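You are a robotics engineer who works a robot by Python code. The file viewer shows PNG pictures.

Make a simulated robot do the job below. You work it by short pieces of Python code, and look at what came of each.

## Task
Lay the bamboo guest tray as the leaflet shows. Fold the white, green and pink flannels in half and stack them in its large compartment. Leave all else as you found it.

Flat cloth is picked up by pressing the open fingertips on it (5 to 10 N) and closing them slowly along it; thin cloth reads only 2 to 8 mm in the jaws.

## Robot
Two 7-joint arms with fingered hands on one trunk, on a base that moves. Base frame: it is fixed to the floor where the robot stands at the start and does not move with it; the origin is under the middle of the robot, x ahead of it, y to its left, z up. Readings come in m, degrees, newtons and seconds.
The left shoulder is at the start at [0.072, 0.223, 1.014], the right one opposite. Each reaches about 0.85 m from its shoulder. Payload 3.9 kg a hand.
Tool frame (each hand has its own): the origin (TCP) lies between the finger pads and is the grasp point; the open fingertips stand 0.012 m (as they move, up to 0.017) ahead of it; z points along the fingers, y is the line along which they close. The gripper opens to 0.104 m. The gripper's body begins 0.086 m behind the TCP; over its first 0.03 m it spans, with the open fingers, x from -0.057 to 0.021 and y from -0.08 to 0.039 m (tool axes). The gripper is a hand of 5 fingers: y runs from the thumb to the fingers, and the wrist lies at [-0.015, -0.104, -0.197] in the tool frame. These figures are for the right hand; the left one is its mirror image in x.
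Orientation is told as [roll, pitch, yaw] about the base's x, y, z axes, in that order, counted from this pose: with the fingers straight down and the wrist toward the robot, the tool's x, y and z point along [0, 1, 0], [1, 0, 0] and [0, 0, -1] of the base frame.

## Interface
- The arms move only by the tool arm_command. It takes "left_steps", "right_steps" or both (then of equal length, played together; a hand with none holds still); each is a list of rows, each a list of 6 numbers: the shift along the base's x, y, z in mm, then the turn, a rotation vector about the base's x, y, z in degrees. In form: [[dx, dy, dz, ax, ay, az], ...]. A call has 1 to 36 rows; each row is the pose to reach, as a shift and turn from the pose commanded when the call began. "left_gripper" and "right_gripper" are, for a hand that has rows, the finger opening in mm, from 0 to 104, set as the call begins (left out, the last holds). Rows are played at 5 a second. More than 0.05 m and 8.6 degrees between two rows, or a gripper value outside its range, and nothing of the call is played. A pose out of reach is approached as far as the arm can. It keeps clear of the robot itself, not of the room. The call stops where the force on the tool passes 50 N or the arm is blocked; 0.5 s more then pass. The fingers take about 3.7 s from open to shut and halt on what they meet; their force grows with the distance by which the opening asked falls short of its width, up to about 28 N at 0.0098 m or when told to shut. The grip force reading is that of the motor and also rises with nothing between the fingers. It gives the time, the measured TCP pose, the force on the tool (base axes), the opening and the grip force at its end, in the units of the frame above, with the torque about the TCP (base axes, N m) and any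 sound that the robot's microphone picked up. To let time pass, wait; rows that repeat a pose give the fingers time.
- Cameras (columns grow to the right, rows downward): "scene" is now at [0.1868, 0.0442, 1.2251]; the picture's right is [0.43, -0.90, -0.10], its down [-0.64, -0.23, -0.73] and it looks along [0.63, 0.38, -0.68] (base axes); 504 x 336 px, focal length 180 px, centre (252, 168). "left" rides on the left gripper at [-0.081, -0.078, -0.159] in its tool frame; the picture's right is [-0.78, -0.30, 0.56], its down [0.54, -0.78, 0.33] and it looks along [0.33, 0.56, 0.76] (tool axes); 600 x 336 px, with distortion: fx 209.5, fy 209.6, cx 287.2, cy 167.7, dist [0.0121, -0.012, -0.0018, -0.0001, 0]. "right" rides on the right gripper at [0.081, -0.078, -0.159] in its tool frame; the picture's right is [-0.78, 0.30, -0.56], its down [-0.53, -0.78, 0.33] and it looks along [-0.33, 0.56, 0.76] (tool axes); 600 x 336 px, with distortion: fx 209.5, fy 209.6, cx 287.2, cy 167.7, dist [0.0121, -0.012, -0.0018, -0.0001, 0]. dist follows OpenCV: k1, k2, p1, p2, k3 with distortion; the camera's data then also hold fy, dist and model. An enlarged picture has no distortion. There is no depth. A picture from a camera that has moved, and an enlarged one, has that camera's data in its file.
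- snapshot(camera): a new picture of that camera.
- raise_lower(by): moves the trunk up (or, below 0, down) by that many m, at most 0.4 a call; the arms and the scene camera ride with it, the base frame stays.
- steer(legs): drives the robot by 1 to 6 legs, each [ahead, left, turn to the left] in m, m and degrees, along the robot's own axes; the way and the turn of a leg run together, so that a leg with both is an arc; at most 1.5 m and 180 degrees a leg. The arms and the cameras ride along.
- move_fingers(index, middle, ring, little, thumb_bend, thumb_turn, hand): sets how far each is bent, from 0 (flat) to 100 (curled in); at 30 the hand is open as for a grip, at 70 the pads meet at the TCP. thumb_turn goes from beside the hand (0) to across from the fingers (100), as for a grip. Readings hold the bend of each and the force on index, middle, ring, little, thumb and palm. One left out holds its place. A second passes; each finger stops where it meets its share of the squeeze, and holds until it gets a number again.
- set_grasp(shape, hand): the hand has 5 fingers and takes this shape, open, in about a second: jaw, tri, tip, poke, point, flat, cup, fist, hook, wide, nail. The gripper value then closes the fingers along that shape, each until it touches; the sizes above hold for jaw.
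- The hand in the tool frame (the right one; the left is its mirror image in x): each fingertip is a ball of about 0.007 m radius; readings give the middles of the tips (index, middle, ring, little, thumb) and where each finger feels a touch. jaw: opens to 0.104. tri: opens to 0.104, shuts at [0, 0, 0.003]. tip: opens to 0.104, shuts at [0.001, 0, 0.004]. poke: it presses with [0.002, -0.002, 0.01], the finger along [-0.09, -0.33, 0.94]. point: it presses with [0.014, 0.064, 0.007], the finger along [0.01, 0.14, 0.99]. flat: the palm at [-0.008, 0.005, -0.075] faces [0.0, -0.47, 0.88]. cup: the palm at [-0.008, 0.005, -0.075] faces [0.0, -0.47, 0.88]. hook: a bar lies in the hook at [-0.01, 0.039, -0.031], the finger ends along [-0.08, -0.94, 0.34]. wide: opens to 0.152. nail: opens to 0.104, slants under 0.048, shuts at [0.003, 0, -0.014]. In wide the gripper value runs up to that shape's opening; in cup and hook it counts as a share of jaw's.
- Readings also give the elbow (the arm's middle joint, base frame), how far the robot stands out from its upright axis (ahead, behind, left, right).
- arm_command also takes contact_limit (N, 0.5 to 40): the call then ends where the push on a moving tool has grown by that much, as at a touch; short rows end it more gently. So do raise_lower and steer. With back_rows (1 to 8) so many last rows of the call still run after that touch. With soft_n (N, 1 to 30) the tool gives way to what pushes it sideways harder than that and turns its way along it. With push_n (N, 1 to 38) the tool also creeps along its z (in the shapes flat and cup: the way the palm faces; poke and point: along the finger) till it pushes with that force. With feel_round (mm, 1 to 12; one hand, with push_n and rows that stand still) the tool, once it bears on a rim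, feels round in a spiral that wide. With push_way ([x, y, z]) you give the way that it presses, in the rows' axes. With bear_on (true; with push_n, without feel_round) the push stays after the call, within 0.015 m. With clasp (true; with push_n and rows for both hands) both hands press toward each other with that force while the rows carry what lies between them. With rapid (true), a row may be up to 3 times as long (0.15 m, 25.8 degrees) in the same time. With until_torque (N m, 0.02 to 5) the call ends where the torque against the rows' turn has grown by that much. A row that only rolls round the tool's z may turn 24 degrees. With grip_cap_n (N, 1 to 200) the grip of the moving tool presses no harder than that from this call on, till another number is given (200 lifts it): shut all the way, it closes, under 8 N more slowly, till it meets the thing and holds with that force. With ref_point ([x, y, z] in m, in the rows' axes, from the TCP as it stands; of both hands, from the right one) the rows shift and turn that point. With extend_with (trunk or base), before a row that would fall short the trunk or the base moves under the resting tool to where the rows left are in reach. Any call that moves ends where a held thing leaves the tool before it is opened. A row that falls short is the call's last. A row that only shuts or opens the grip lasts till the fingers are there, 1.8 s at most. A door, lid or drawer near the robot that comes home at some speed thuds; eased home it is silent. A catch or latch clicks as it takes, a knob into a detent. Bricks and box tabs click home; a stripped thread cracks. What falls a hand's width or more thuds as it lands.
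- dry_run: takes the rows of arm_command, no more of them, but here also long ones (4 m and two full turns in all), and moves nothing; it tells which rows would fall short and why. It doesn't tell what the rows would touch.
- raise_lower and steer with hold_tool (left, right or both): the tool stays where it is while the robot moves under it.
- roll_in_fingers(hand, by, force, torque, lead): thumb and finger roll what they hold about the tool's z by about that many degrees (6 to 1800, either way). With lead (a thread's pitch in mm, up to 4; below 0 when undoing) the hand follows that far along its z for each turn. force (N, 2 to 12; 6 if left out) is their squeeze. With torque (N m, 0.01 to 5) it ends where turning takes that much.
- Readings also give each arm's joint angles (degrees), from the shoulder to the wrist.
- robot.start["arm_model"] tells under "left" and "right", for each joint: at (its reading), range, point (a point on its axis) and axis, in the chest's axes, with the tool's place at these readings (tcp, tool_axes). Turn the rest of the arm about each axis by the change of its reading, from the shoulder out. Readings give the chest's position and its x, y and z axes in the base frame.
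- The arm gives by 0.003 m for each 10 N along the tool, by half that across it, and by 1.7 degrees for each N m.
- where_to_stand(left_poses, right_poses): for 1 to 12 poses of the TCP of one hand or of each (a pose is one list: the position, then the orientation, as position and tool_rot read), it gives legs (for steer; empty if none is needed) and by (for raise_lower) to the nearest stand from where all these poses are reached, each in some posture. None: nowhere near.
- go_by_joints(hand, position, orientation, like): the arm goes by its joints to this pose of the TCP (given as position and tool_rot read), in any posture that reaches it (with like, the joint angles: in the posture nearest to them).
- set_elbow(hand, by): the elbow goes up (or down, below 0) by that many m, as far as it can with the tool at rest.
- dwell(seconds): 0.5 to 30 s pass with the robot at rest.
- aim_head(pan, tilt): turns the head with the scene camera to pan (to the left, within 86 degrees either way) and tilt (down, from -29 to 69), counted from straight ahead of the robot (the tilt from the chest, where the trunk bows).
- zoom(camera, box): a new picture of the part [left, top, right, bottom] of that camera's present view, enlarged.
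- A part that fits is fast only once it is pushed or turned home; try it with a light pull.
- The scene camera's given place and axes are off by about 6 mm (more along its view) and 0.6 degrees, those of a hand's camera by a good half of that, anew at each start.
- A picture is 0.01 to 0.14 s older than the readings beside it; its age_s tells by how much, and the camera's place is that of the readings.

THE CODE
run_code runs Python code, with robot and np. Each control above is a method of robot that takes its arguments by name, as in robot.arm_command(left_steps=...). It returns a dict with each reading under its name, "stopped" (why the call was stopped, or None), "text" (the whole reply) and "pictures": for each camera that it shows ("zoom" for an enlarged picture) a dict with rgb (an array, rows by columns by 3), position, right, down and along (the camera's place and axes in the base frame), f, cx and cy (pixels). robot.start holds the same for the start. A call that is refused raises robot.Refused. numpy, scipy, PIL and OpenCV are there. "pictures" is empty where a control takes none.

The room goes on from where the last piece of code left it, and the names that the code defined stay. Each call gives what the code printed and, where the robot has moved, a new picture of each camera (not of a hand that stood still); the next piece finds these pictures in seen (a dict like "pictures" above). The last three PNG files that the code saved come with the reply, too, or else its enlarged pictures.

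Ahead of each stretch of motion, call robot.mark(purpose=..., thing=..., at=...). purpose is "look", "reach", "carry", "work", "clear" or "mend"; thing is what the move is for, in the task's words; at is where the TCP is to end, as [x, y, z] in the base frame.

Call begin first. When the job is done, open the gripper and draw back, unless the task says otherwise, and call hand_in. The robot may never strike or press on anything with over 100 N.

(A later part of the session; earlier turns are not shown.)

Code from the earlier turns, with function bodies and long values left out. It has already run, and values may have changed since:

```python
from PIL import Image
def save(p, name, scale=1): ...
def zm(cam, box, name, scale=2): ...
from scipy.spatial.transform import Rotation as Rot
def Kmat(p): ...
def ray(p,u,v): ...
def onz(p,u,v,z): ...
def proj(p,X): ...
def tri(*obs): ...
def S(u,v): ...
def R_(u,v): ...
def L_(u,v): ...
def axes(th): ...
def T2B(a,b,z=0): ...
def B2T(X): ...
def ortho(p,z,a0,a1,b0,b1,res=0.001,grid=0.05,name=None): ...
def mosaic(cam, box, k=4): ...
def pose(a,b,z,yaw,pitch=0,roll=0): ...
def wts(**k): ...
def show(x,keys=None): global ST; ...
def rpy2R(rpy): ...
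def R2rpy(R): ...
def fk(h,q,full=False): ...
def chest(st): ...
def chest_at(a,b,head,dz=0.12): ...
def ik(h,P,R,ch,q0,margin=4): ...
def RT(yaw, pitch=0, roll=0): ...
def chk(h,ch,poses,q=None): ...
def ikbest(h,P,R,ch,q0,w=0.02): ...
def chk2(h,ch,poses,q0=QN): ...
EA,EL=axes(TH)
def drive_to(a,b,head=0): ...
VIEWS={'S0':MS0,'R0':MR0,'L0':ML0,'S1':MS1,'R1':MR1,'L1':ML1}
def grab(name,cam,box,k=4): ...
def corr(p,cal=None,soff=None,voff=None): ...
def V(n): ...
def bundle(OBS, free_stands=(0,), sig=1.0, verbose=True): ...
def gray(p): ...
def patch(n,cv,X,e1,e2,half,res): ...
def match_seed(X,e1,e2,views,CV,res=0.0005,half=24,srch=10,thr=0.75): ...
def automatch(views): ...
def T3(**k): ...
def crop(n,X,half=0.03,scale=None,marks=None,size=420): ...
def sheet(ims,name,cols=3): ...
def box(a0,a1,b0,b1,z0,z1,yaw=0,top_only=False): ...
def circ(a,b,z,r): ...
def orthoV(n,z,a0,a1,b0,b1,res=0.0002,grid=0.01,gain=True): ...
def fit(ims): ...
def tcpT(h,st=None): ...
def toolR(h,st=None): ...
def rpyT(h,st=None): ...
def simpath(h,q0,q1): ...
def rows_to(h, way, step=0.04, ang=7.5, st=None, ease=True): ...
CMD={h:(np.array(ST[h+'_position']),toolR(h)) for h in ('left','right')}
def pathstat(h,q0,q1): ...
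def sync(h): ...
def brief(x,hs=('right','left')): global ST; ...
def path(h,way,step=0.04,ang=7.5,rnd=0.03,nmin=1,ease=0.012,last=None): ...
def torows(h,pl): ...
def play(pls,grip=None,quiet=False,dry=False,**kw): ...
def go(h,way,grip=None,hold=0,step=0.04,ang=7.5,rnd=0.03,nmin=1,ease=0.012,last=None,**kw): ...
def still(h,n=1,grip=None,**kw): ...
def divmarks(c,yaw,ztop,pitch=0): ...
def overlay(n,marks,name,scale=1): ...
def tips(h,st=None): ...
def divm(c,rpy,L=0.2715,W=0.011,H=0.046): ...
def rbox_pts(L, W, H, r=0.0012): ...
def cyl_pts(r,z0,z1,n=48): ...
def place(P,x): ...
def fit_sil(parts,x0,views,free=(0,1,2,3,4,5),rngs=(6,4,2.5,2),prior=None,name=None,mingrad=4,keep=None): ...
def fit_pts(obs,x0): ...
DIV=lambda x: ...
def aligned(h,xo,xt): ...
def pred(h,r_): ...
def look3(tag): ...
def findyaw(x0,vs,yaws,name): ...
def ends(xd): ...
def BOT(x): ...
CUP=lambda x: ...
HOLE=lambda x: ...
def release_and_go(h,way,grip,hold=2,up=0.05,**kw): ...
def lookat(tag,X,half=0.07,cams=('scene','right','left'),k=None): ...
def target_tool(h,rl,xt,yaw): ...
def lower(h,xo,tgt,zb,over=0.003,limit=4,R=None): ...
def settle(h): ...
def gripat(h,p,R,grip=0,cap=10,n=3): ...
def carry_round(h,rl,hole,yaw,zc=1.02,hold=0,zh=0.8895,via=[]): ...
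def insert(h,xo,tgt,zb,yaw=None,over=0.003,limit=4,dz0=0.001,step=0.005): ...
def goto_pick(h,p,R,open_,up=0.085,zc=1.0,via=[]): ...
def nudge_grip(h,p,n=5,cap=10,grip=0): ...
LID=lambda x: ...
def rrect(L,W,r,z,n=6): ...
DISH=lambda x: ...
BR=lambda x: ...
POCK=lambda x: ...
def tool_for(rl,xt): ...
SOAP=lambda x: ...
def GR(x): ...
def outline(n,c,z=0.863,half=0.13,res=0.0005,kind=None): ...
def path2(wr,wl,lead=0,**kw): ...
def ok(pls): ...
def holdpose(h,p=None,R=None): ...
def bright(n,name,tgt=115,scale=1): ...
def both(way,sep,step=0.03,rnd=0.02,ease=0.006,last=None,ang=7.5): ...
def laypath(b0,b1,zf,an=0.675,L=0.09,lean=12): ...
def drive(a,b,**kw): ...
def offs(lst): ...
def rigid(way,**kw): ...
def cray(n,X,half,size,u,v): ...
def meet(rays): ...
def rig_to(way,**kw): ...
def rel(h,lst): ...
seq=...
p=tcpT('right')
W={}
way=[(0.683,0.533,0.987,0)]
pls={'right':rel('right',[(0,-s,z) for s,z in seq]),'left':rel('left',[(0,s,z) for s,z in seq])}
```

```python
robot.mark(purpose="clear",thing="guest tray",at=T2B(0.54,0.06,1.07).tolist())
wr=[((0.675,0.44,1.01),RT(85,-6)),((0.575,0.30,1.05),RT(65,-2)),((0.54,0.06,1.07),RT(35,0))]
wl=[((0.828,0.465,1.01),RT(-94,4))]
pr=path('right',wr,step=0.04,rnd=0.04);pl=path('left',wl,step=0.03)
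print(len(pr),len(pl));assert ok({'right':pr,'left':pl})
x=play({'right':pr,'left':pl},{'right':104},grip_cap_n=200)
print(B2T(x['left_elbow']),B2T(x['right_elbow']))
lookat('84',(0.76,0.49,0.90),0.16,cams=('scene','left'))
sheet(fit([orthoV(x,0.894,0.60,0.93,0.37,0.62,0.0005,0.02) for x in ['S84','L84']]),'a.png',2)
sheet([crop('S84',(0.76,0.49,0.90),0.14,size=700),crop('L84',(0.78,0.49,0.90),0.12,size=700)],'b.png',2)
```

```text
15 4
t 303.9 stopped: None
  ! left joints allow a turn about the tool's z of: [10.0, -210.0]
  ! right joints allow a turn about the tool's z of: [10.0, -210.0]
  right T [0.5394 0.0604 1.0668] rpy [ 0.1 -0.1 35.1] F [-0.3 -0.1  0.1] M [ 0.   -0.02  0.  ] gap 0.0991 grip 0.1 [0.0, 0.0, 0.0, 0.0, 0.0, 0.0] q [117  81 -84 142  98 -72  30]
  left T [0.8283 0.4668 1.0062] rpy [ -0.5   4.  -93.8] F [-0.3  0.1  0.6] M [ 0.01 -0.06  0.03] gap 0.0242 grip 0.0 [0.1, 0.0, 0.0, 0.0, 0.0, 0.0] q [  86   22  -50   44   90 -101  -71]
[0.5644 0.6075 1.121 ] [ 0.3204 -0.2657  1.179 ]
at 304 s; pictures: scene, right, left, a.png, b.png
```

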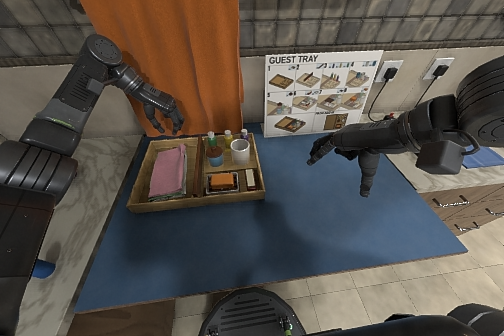

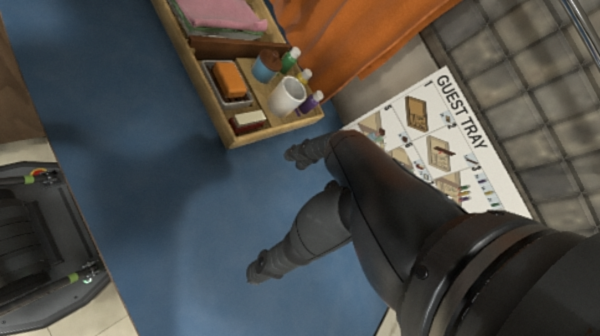

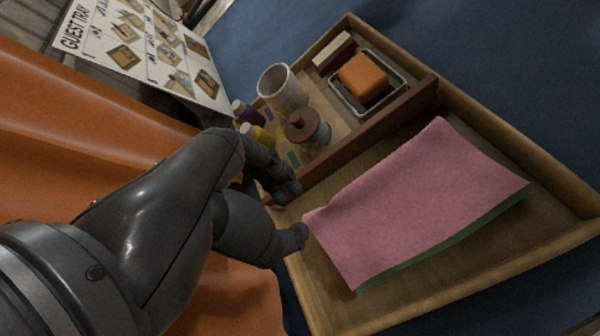

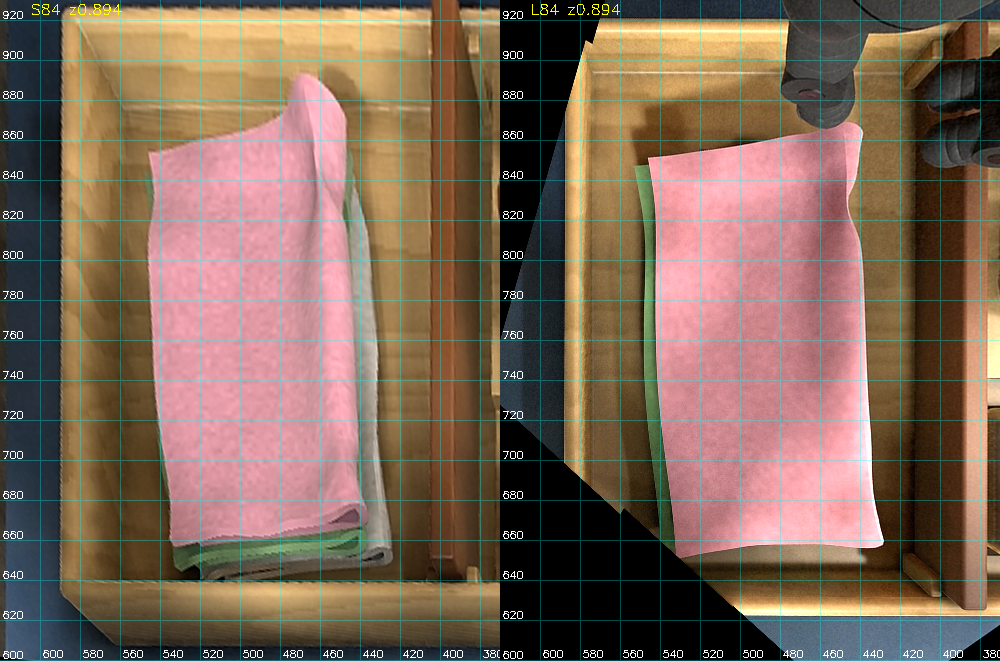

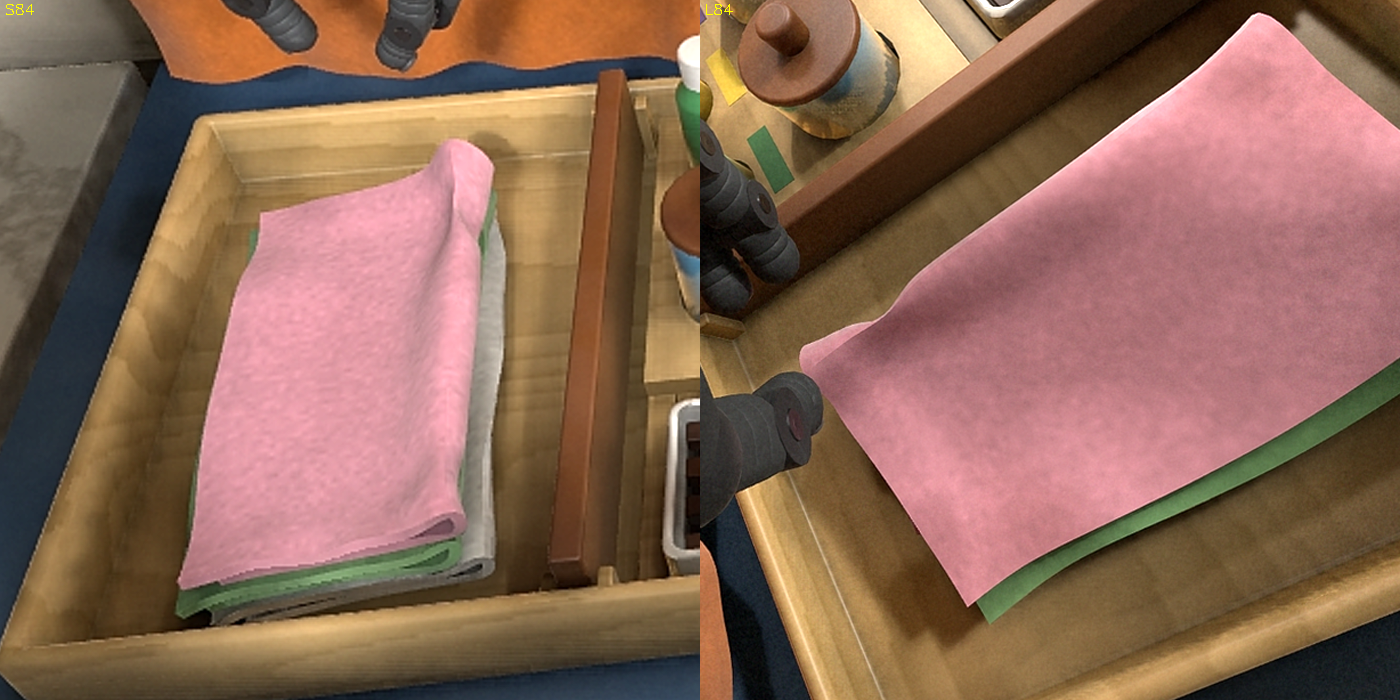

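```python
S=lambda u,v:cray('S84',(0.76,0.49,0.90),0.14,700,u,v);L=lambda u,v:cray('L84',(0.78,0.49,0.90),0.12,700,u,v)
print('far fold top',meet([S(452,140),L(115,365)]))
print('far hem pink',meet([S(261,213),L(268,605)]))
print('far hem green',meet([S(249,229),L(290,624)]))
print('near fold',meet([S(455,513),L(555,14)]))
grab('R84','right',[150,0,340,150],4);bright('R84','a.png')
lookat('85',(0.77,0.385,0.90),0.24,cams=('scene',),k=5)
sheet([crop('S85',(0.77,0.385,0.90),0.21,size=1100)],'b.png',1)
```

```text
far fold top (array([0.8525, 0.456 , 0.9244]), [0.0023, 0.0023])
far hem pink (array([0.8504, 0.5448, 0.8962]), [0.0009, 0.0009])
far hem green (array([0.8491, 0.5525, 0.8887]), [0.0009, 0.0009])
near fold (array([0.6648, 0.4347, 0.9108]), [0.0004, 0.0004])
at 304 s; pictures: a.png, b.png
```

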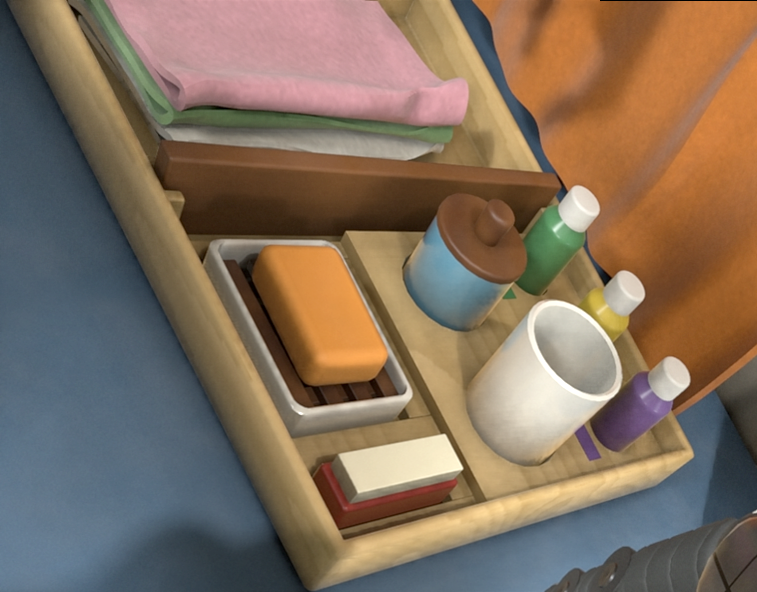

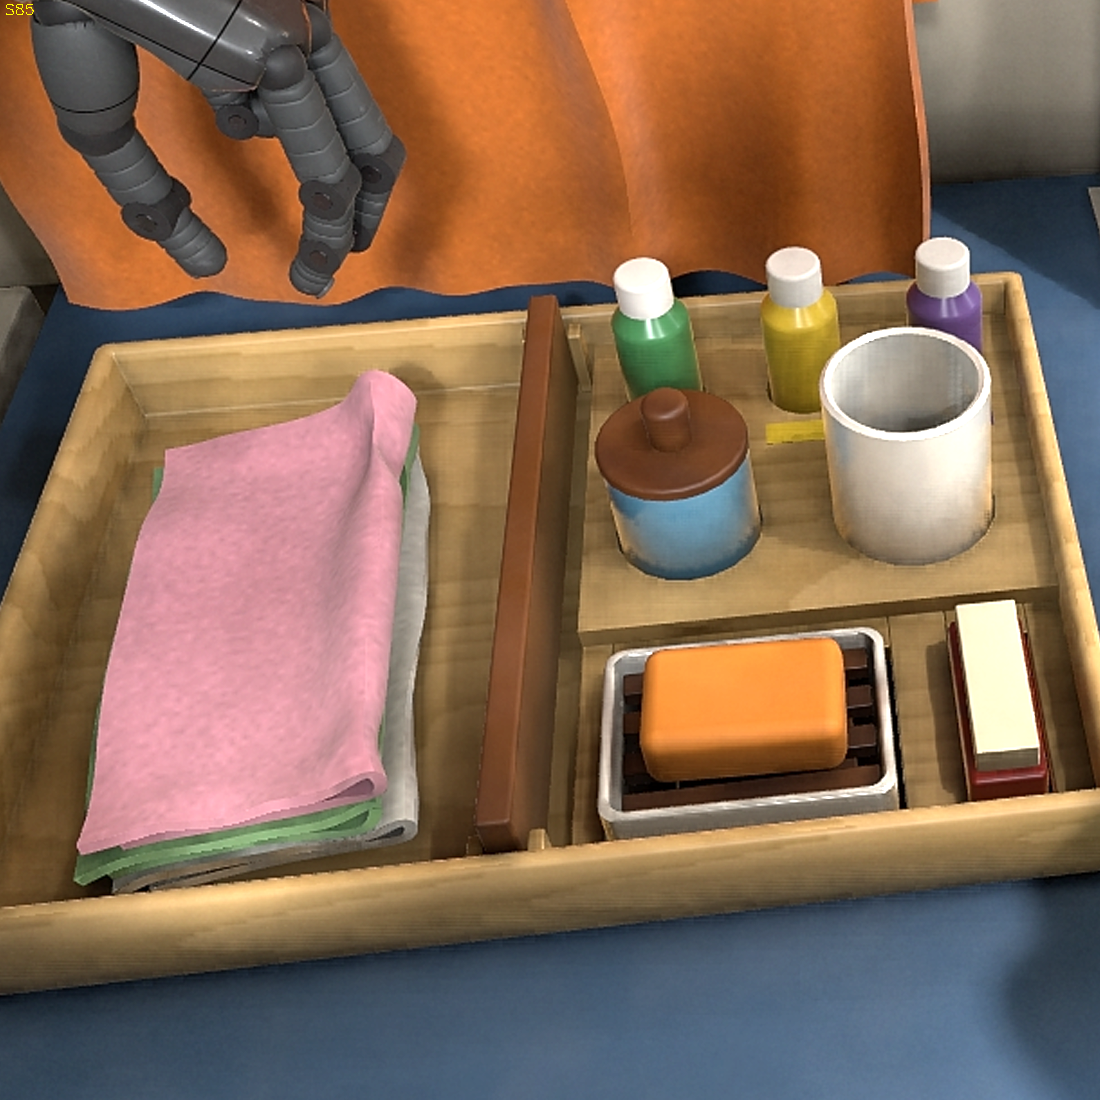

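```python
robot.mark(purpose="work",thing="pink flannel: smooth down the raised corner of the fold",at=T2B(0.842,0.468,0.911).tolist())
Rl=RT(-88,5)
pl=path('left',[((0.842,0.484,0.94),Rl),((0.842,0.479,0.920),Rl),((0.842,0.468,0.911),Rl)],step=0.018,rnd=0.006,ease=0.008,last=0.003)
print(len(pl));assert ok({'left':pl})
x=play({'left':pl})
print(tips('left'))
lookat('86',(0.84,0.47,0.90),0.08,cams=('scene','left','right'))
sheet([crop(n,(0.84,0.47,0.90),0.07,size=600) for n in ('S86','L86','R86') if n in VIEWS],'a.png',3)
```

```text
10
t 306.4 stopped: None
  ! left joints allow a turn about the tool's z of: [10.0, -190.0]
  left T [0.8422 0.4698 0.9075] rpy [ -0.3   5.2 -87.9] F [-0.3  0.   1. ] M [-0.03 -0.08  0.01] gap 0.0218 grip 4.7 [0.0, 0.1, 0.0, 0.0, 0.0, 0.0] q [ 77  22 -50  43  85 -91 -72]
[array([0.8331, 0.4549, 0.9029]), array([0.8499, 0.4554, 0.9032]), array([0.8681, 0.4725, 0.9655]), array([0.879 , 0.4733, 0.9717]), array([0.8411, 0.4819, 0.9078])]
at 306 s; pictures: scene, left, a.png
```

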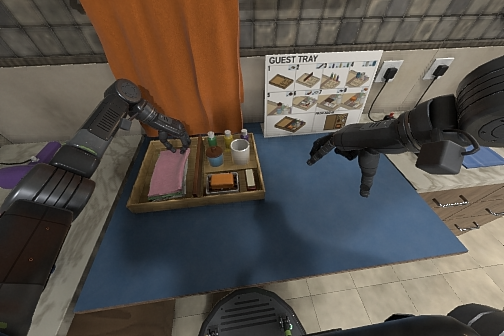

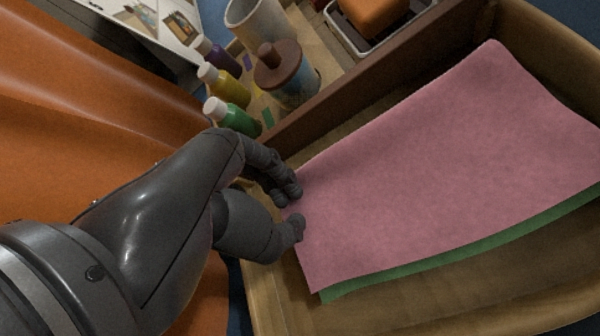

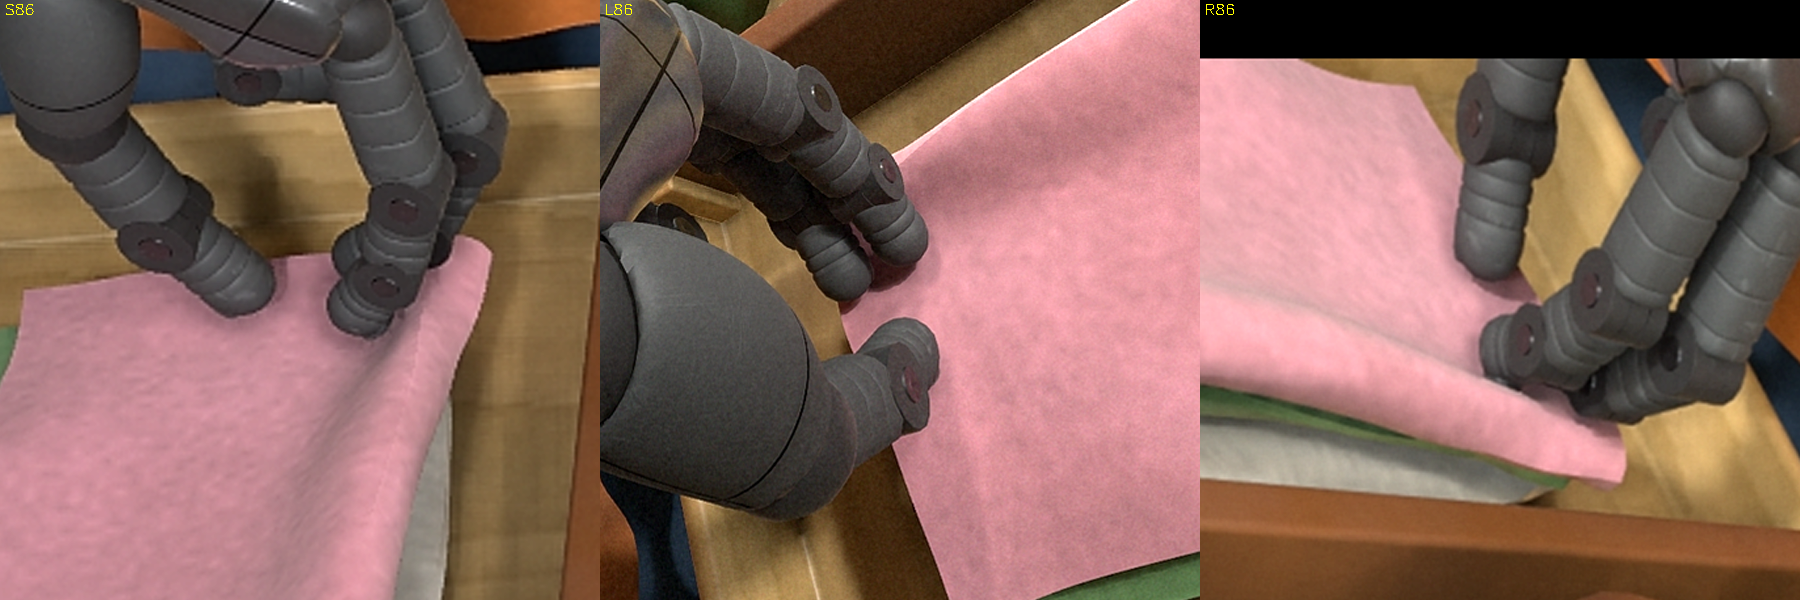

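```python
robot.mark(purpose="clear",thing="guest tray",at=T2B(0.56,0.50,1.09).tolist())
pl=path('left',[((0.836,0.474,1.01),RT(-85,2)),((0.70,0.50,1.07),RT(-62,0)),((0.56,0.50,1.09),RT(-40,0))],step=0.03,rnd=0.04,ease=0.008,last=0.008)
print(len(pl));assert ok({'left':pl})
chk2('left',chest(ST),[('end',0.56,0.50,1.09,-40)])
x=play({'left':pl},{'left':104},grip_cap_n=200)
print(B2T(x['left_elbow']),B2T(x['right_elbow']))
lookat('87',(0.77,0.385,0.90),0.24,cams=('scene',),k=5)
lookat('87',(0.77,0.45,0.90),0.2,cams=('left',))
grab('R87','right',[150,0,340,150],4)
sheet([crop('S87',(0.77,0.385,0.90),0.21,size=1000),crop('L87',(0.77,0.45,0.90),0.2,size=1000)],'a.png',2)
bright('R87','b.png')
```

```text
16
  end        err   0.0 [101.  78. -65. 134. 102. -77.  20.] elbow [0.34 0.81 1.17]
t 310.8 stopped: None
  ! left joints allow a turn about the tool's z of: [200.0, -160.0]
  left T [0.5603 0.5018 1.0863] rpy [  0.   -0.1 -40. ] F [-0.2  0.2  0.2] M [-0.04 -0.03 -0.01] gap 0.0971 grip 0.1 [0.0, 0.0, 0.0, 0.0, 0.0, 0.1] q [ 71  70 -31 134  98 -88  22]
[0.3727 0.806  1.119 ] [ 0.3213 -0.2661  1.179 ]
at 313 s; pictures: scene, left, a.png, b.png
```

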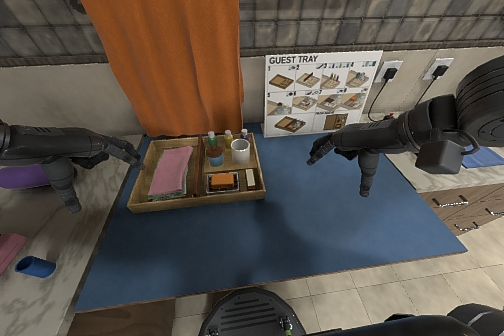

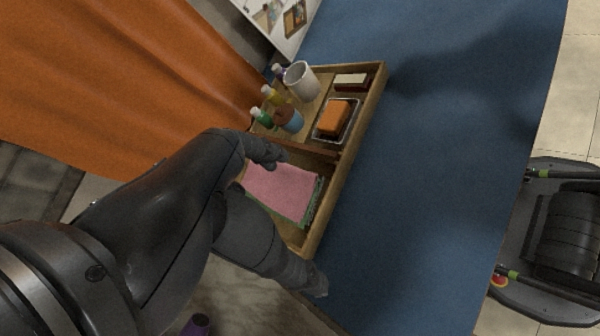

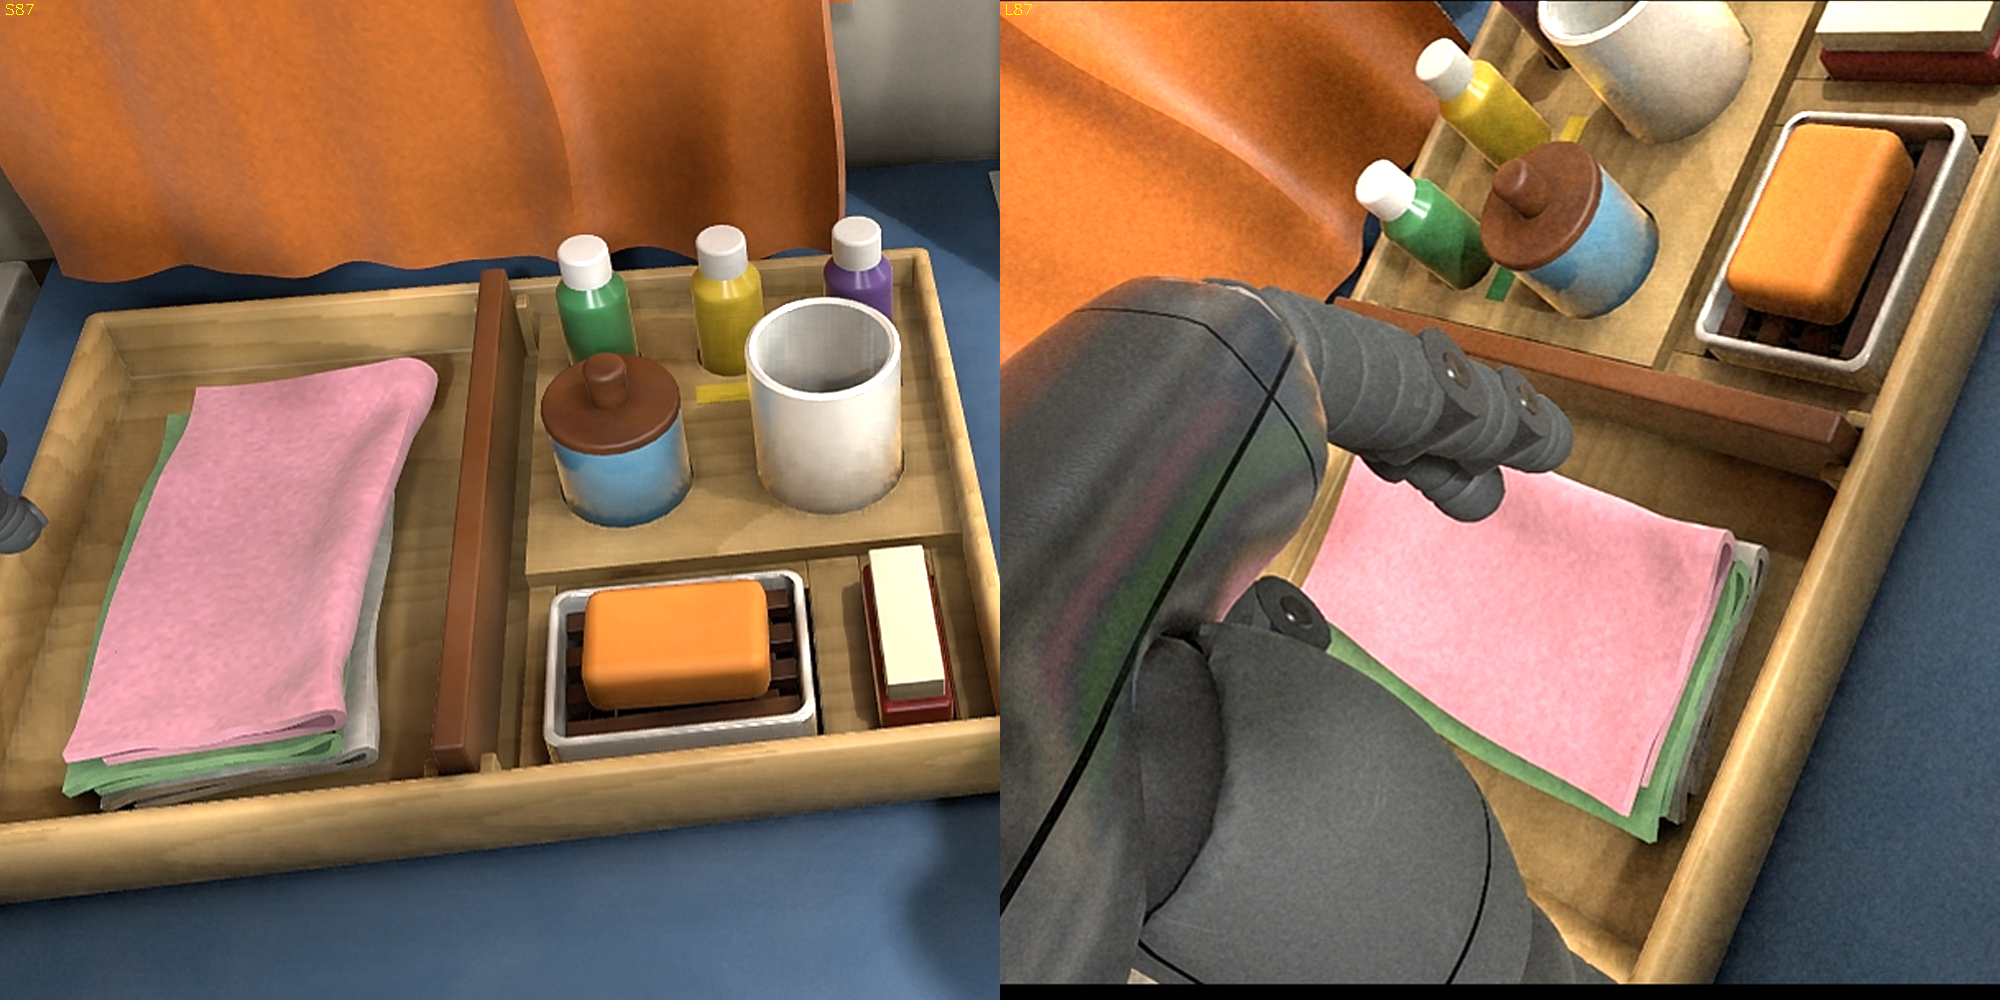

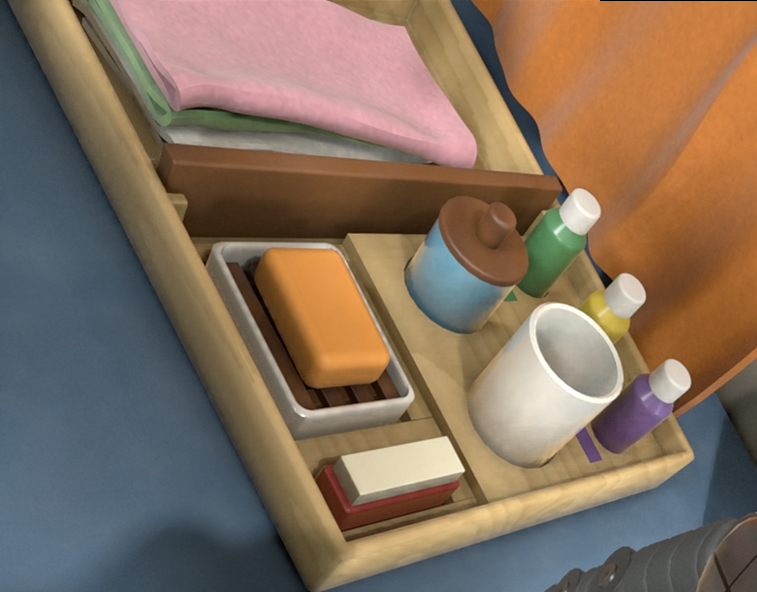

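```python
grab('LEAF','scene',[260,45,390,145],6)
Image.fromarray(VIEWS['LEAF']['rgb']).resize((VIEWS['LEAF']['rgb'].shape[1]*2,VIEWS['LEAF']['rgb'].shape[0]*2),Image.LANCZOS).save('a.png')
sheet([orthoV('S87',0.896,0.60,0.94,0.16,0.60,0.0005,0.02)],'b.png',1)
print(VIEWS['LEAF']['rgb'].shape)
```

```text
(600, 780, 3)
at 315 s; pictures: a.png, b.png
```

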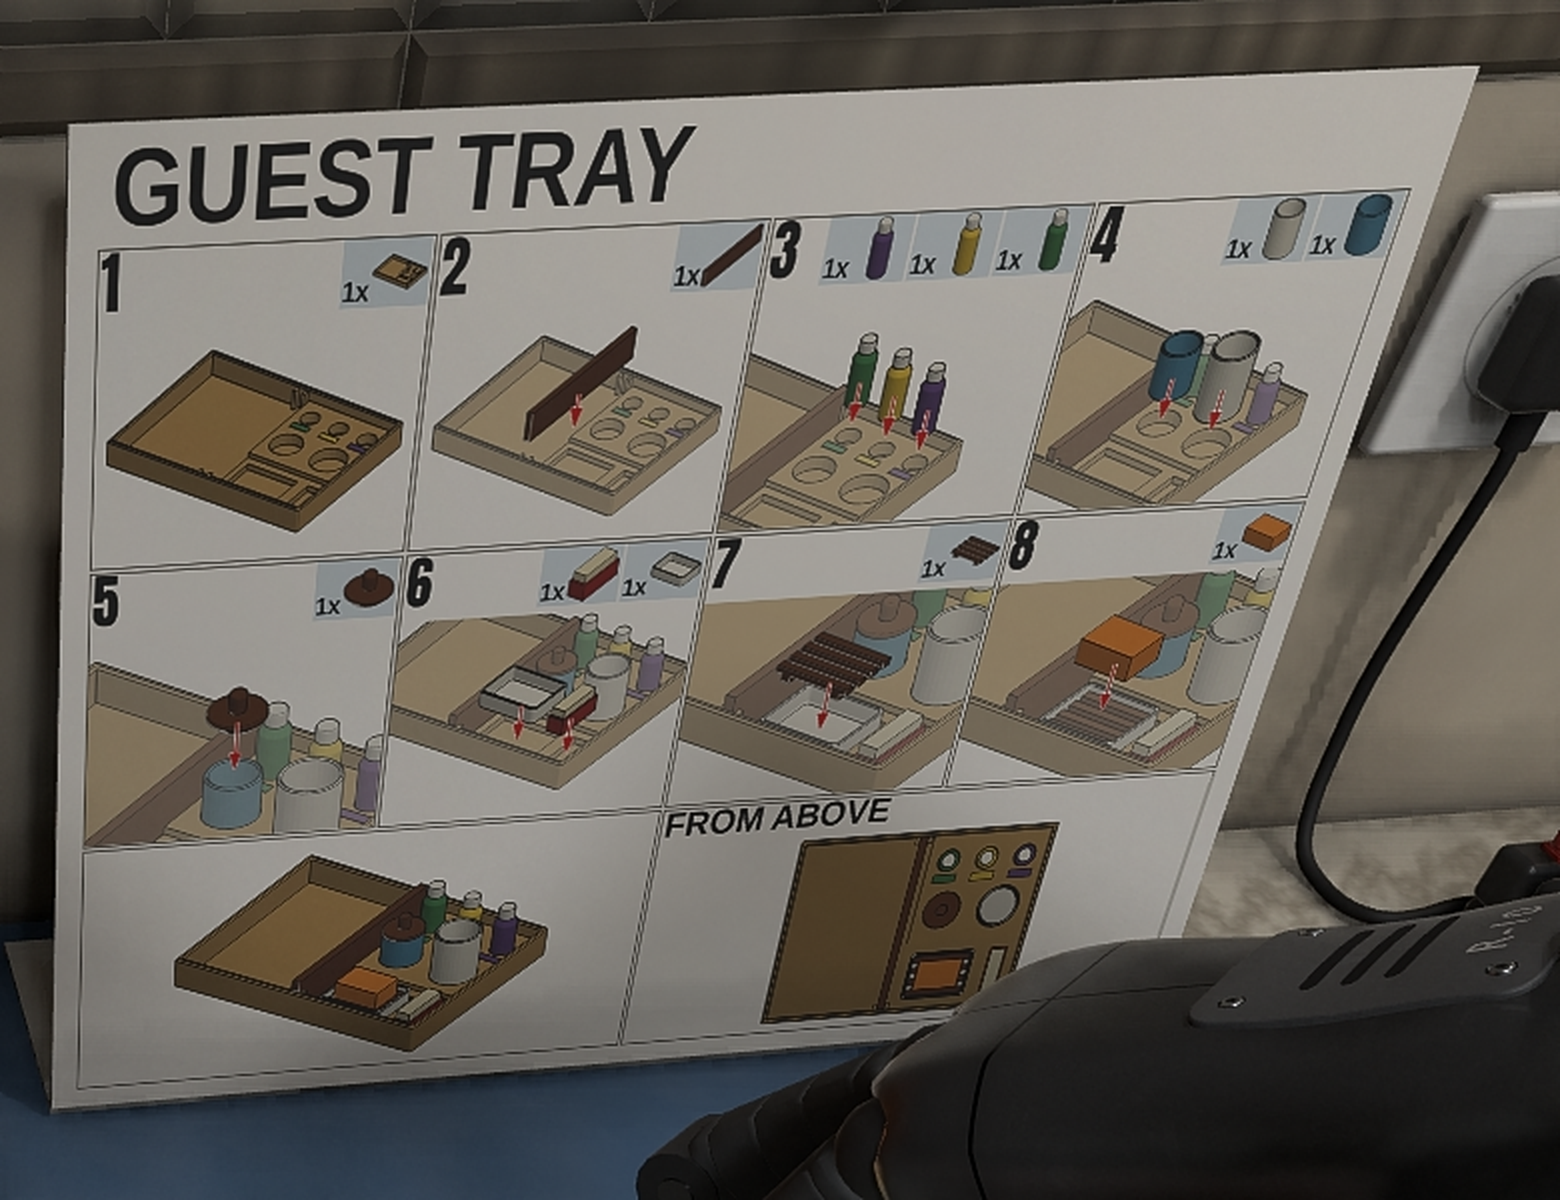

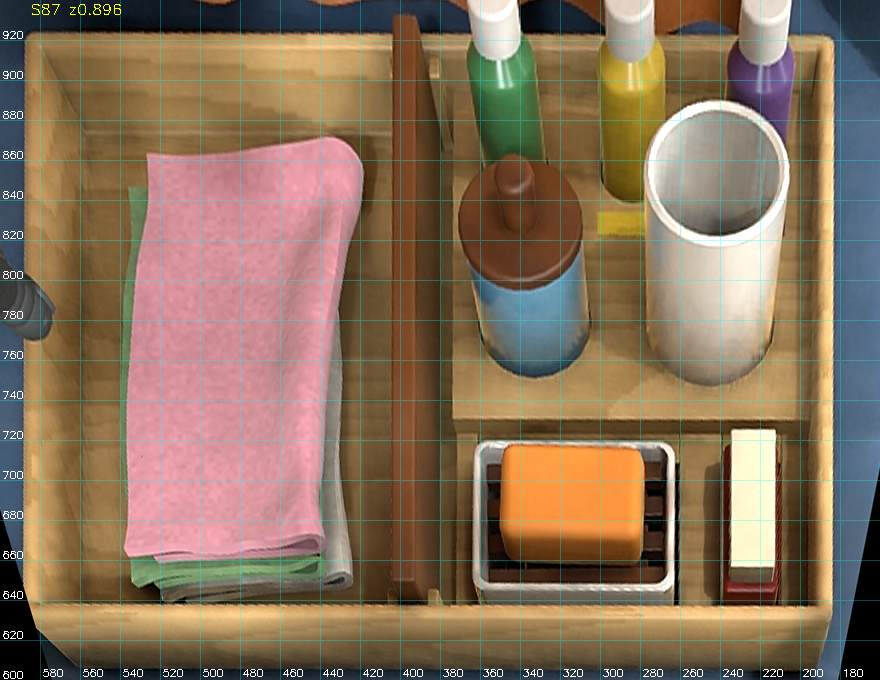

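Request:
hand_in()

```text
Handed in.
```

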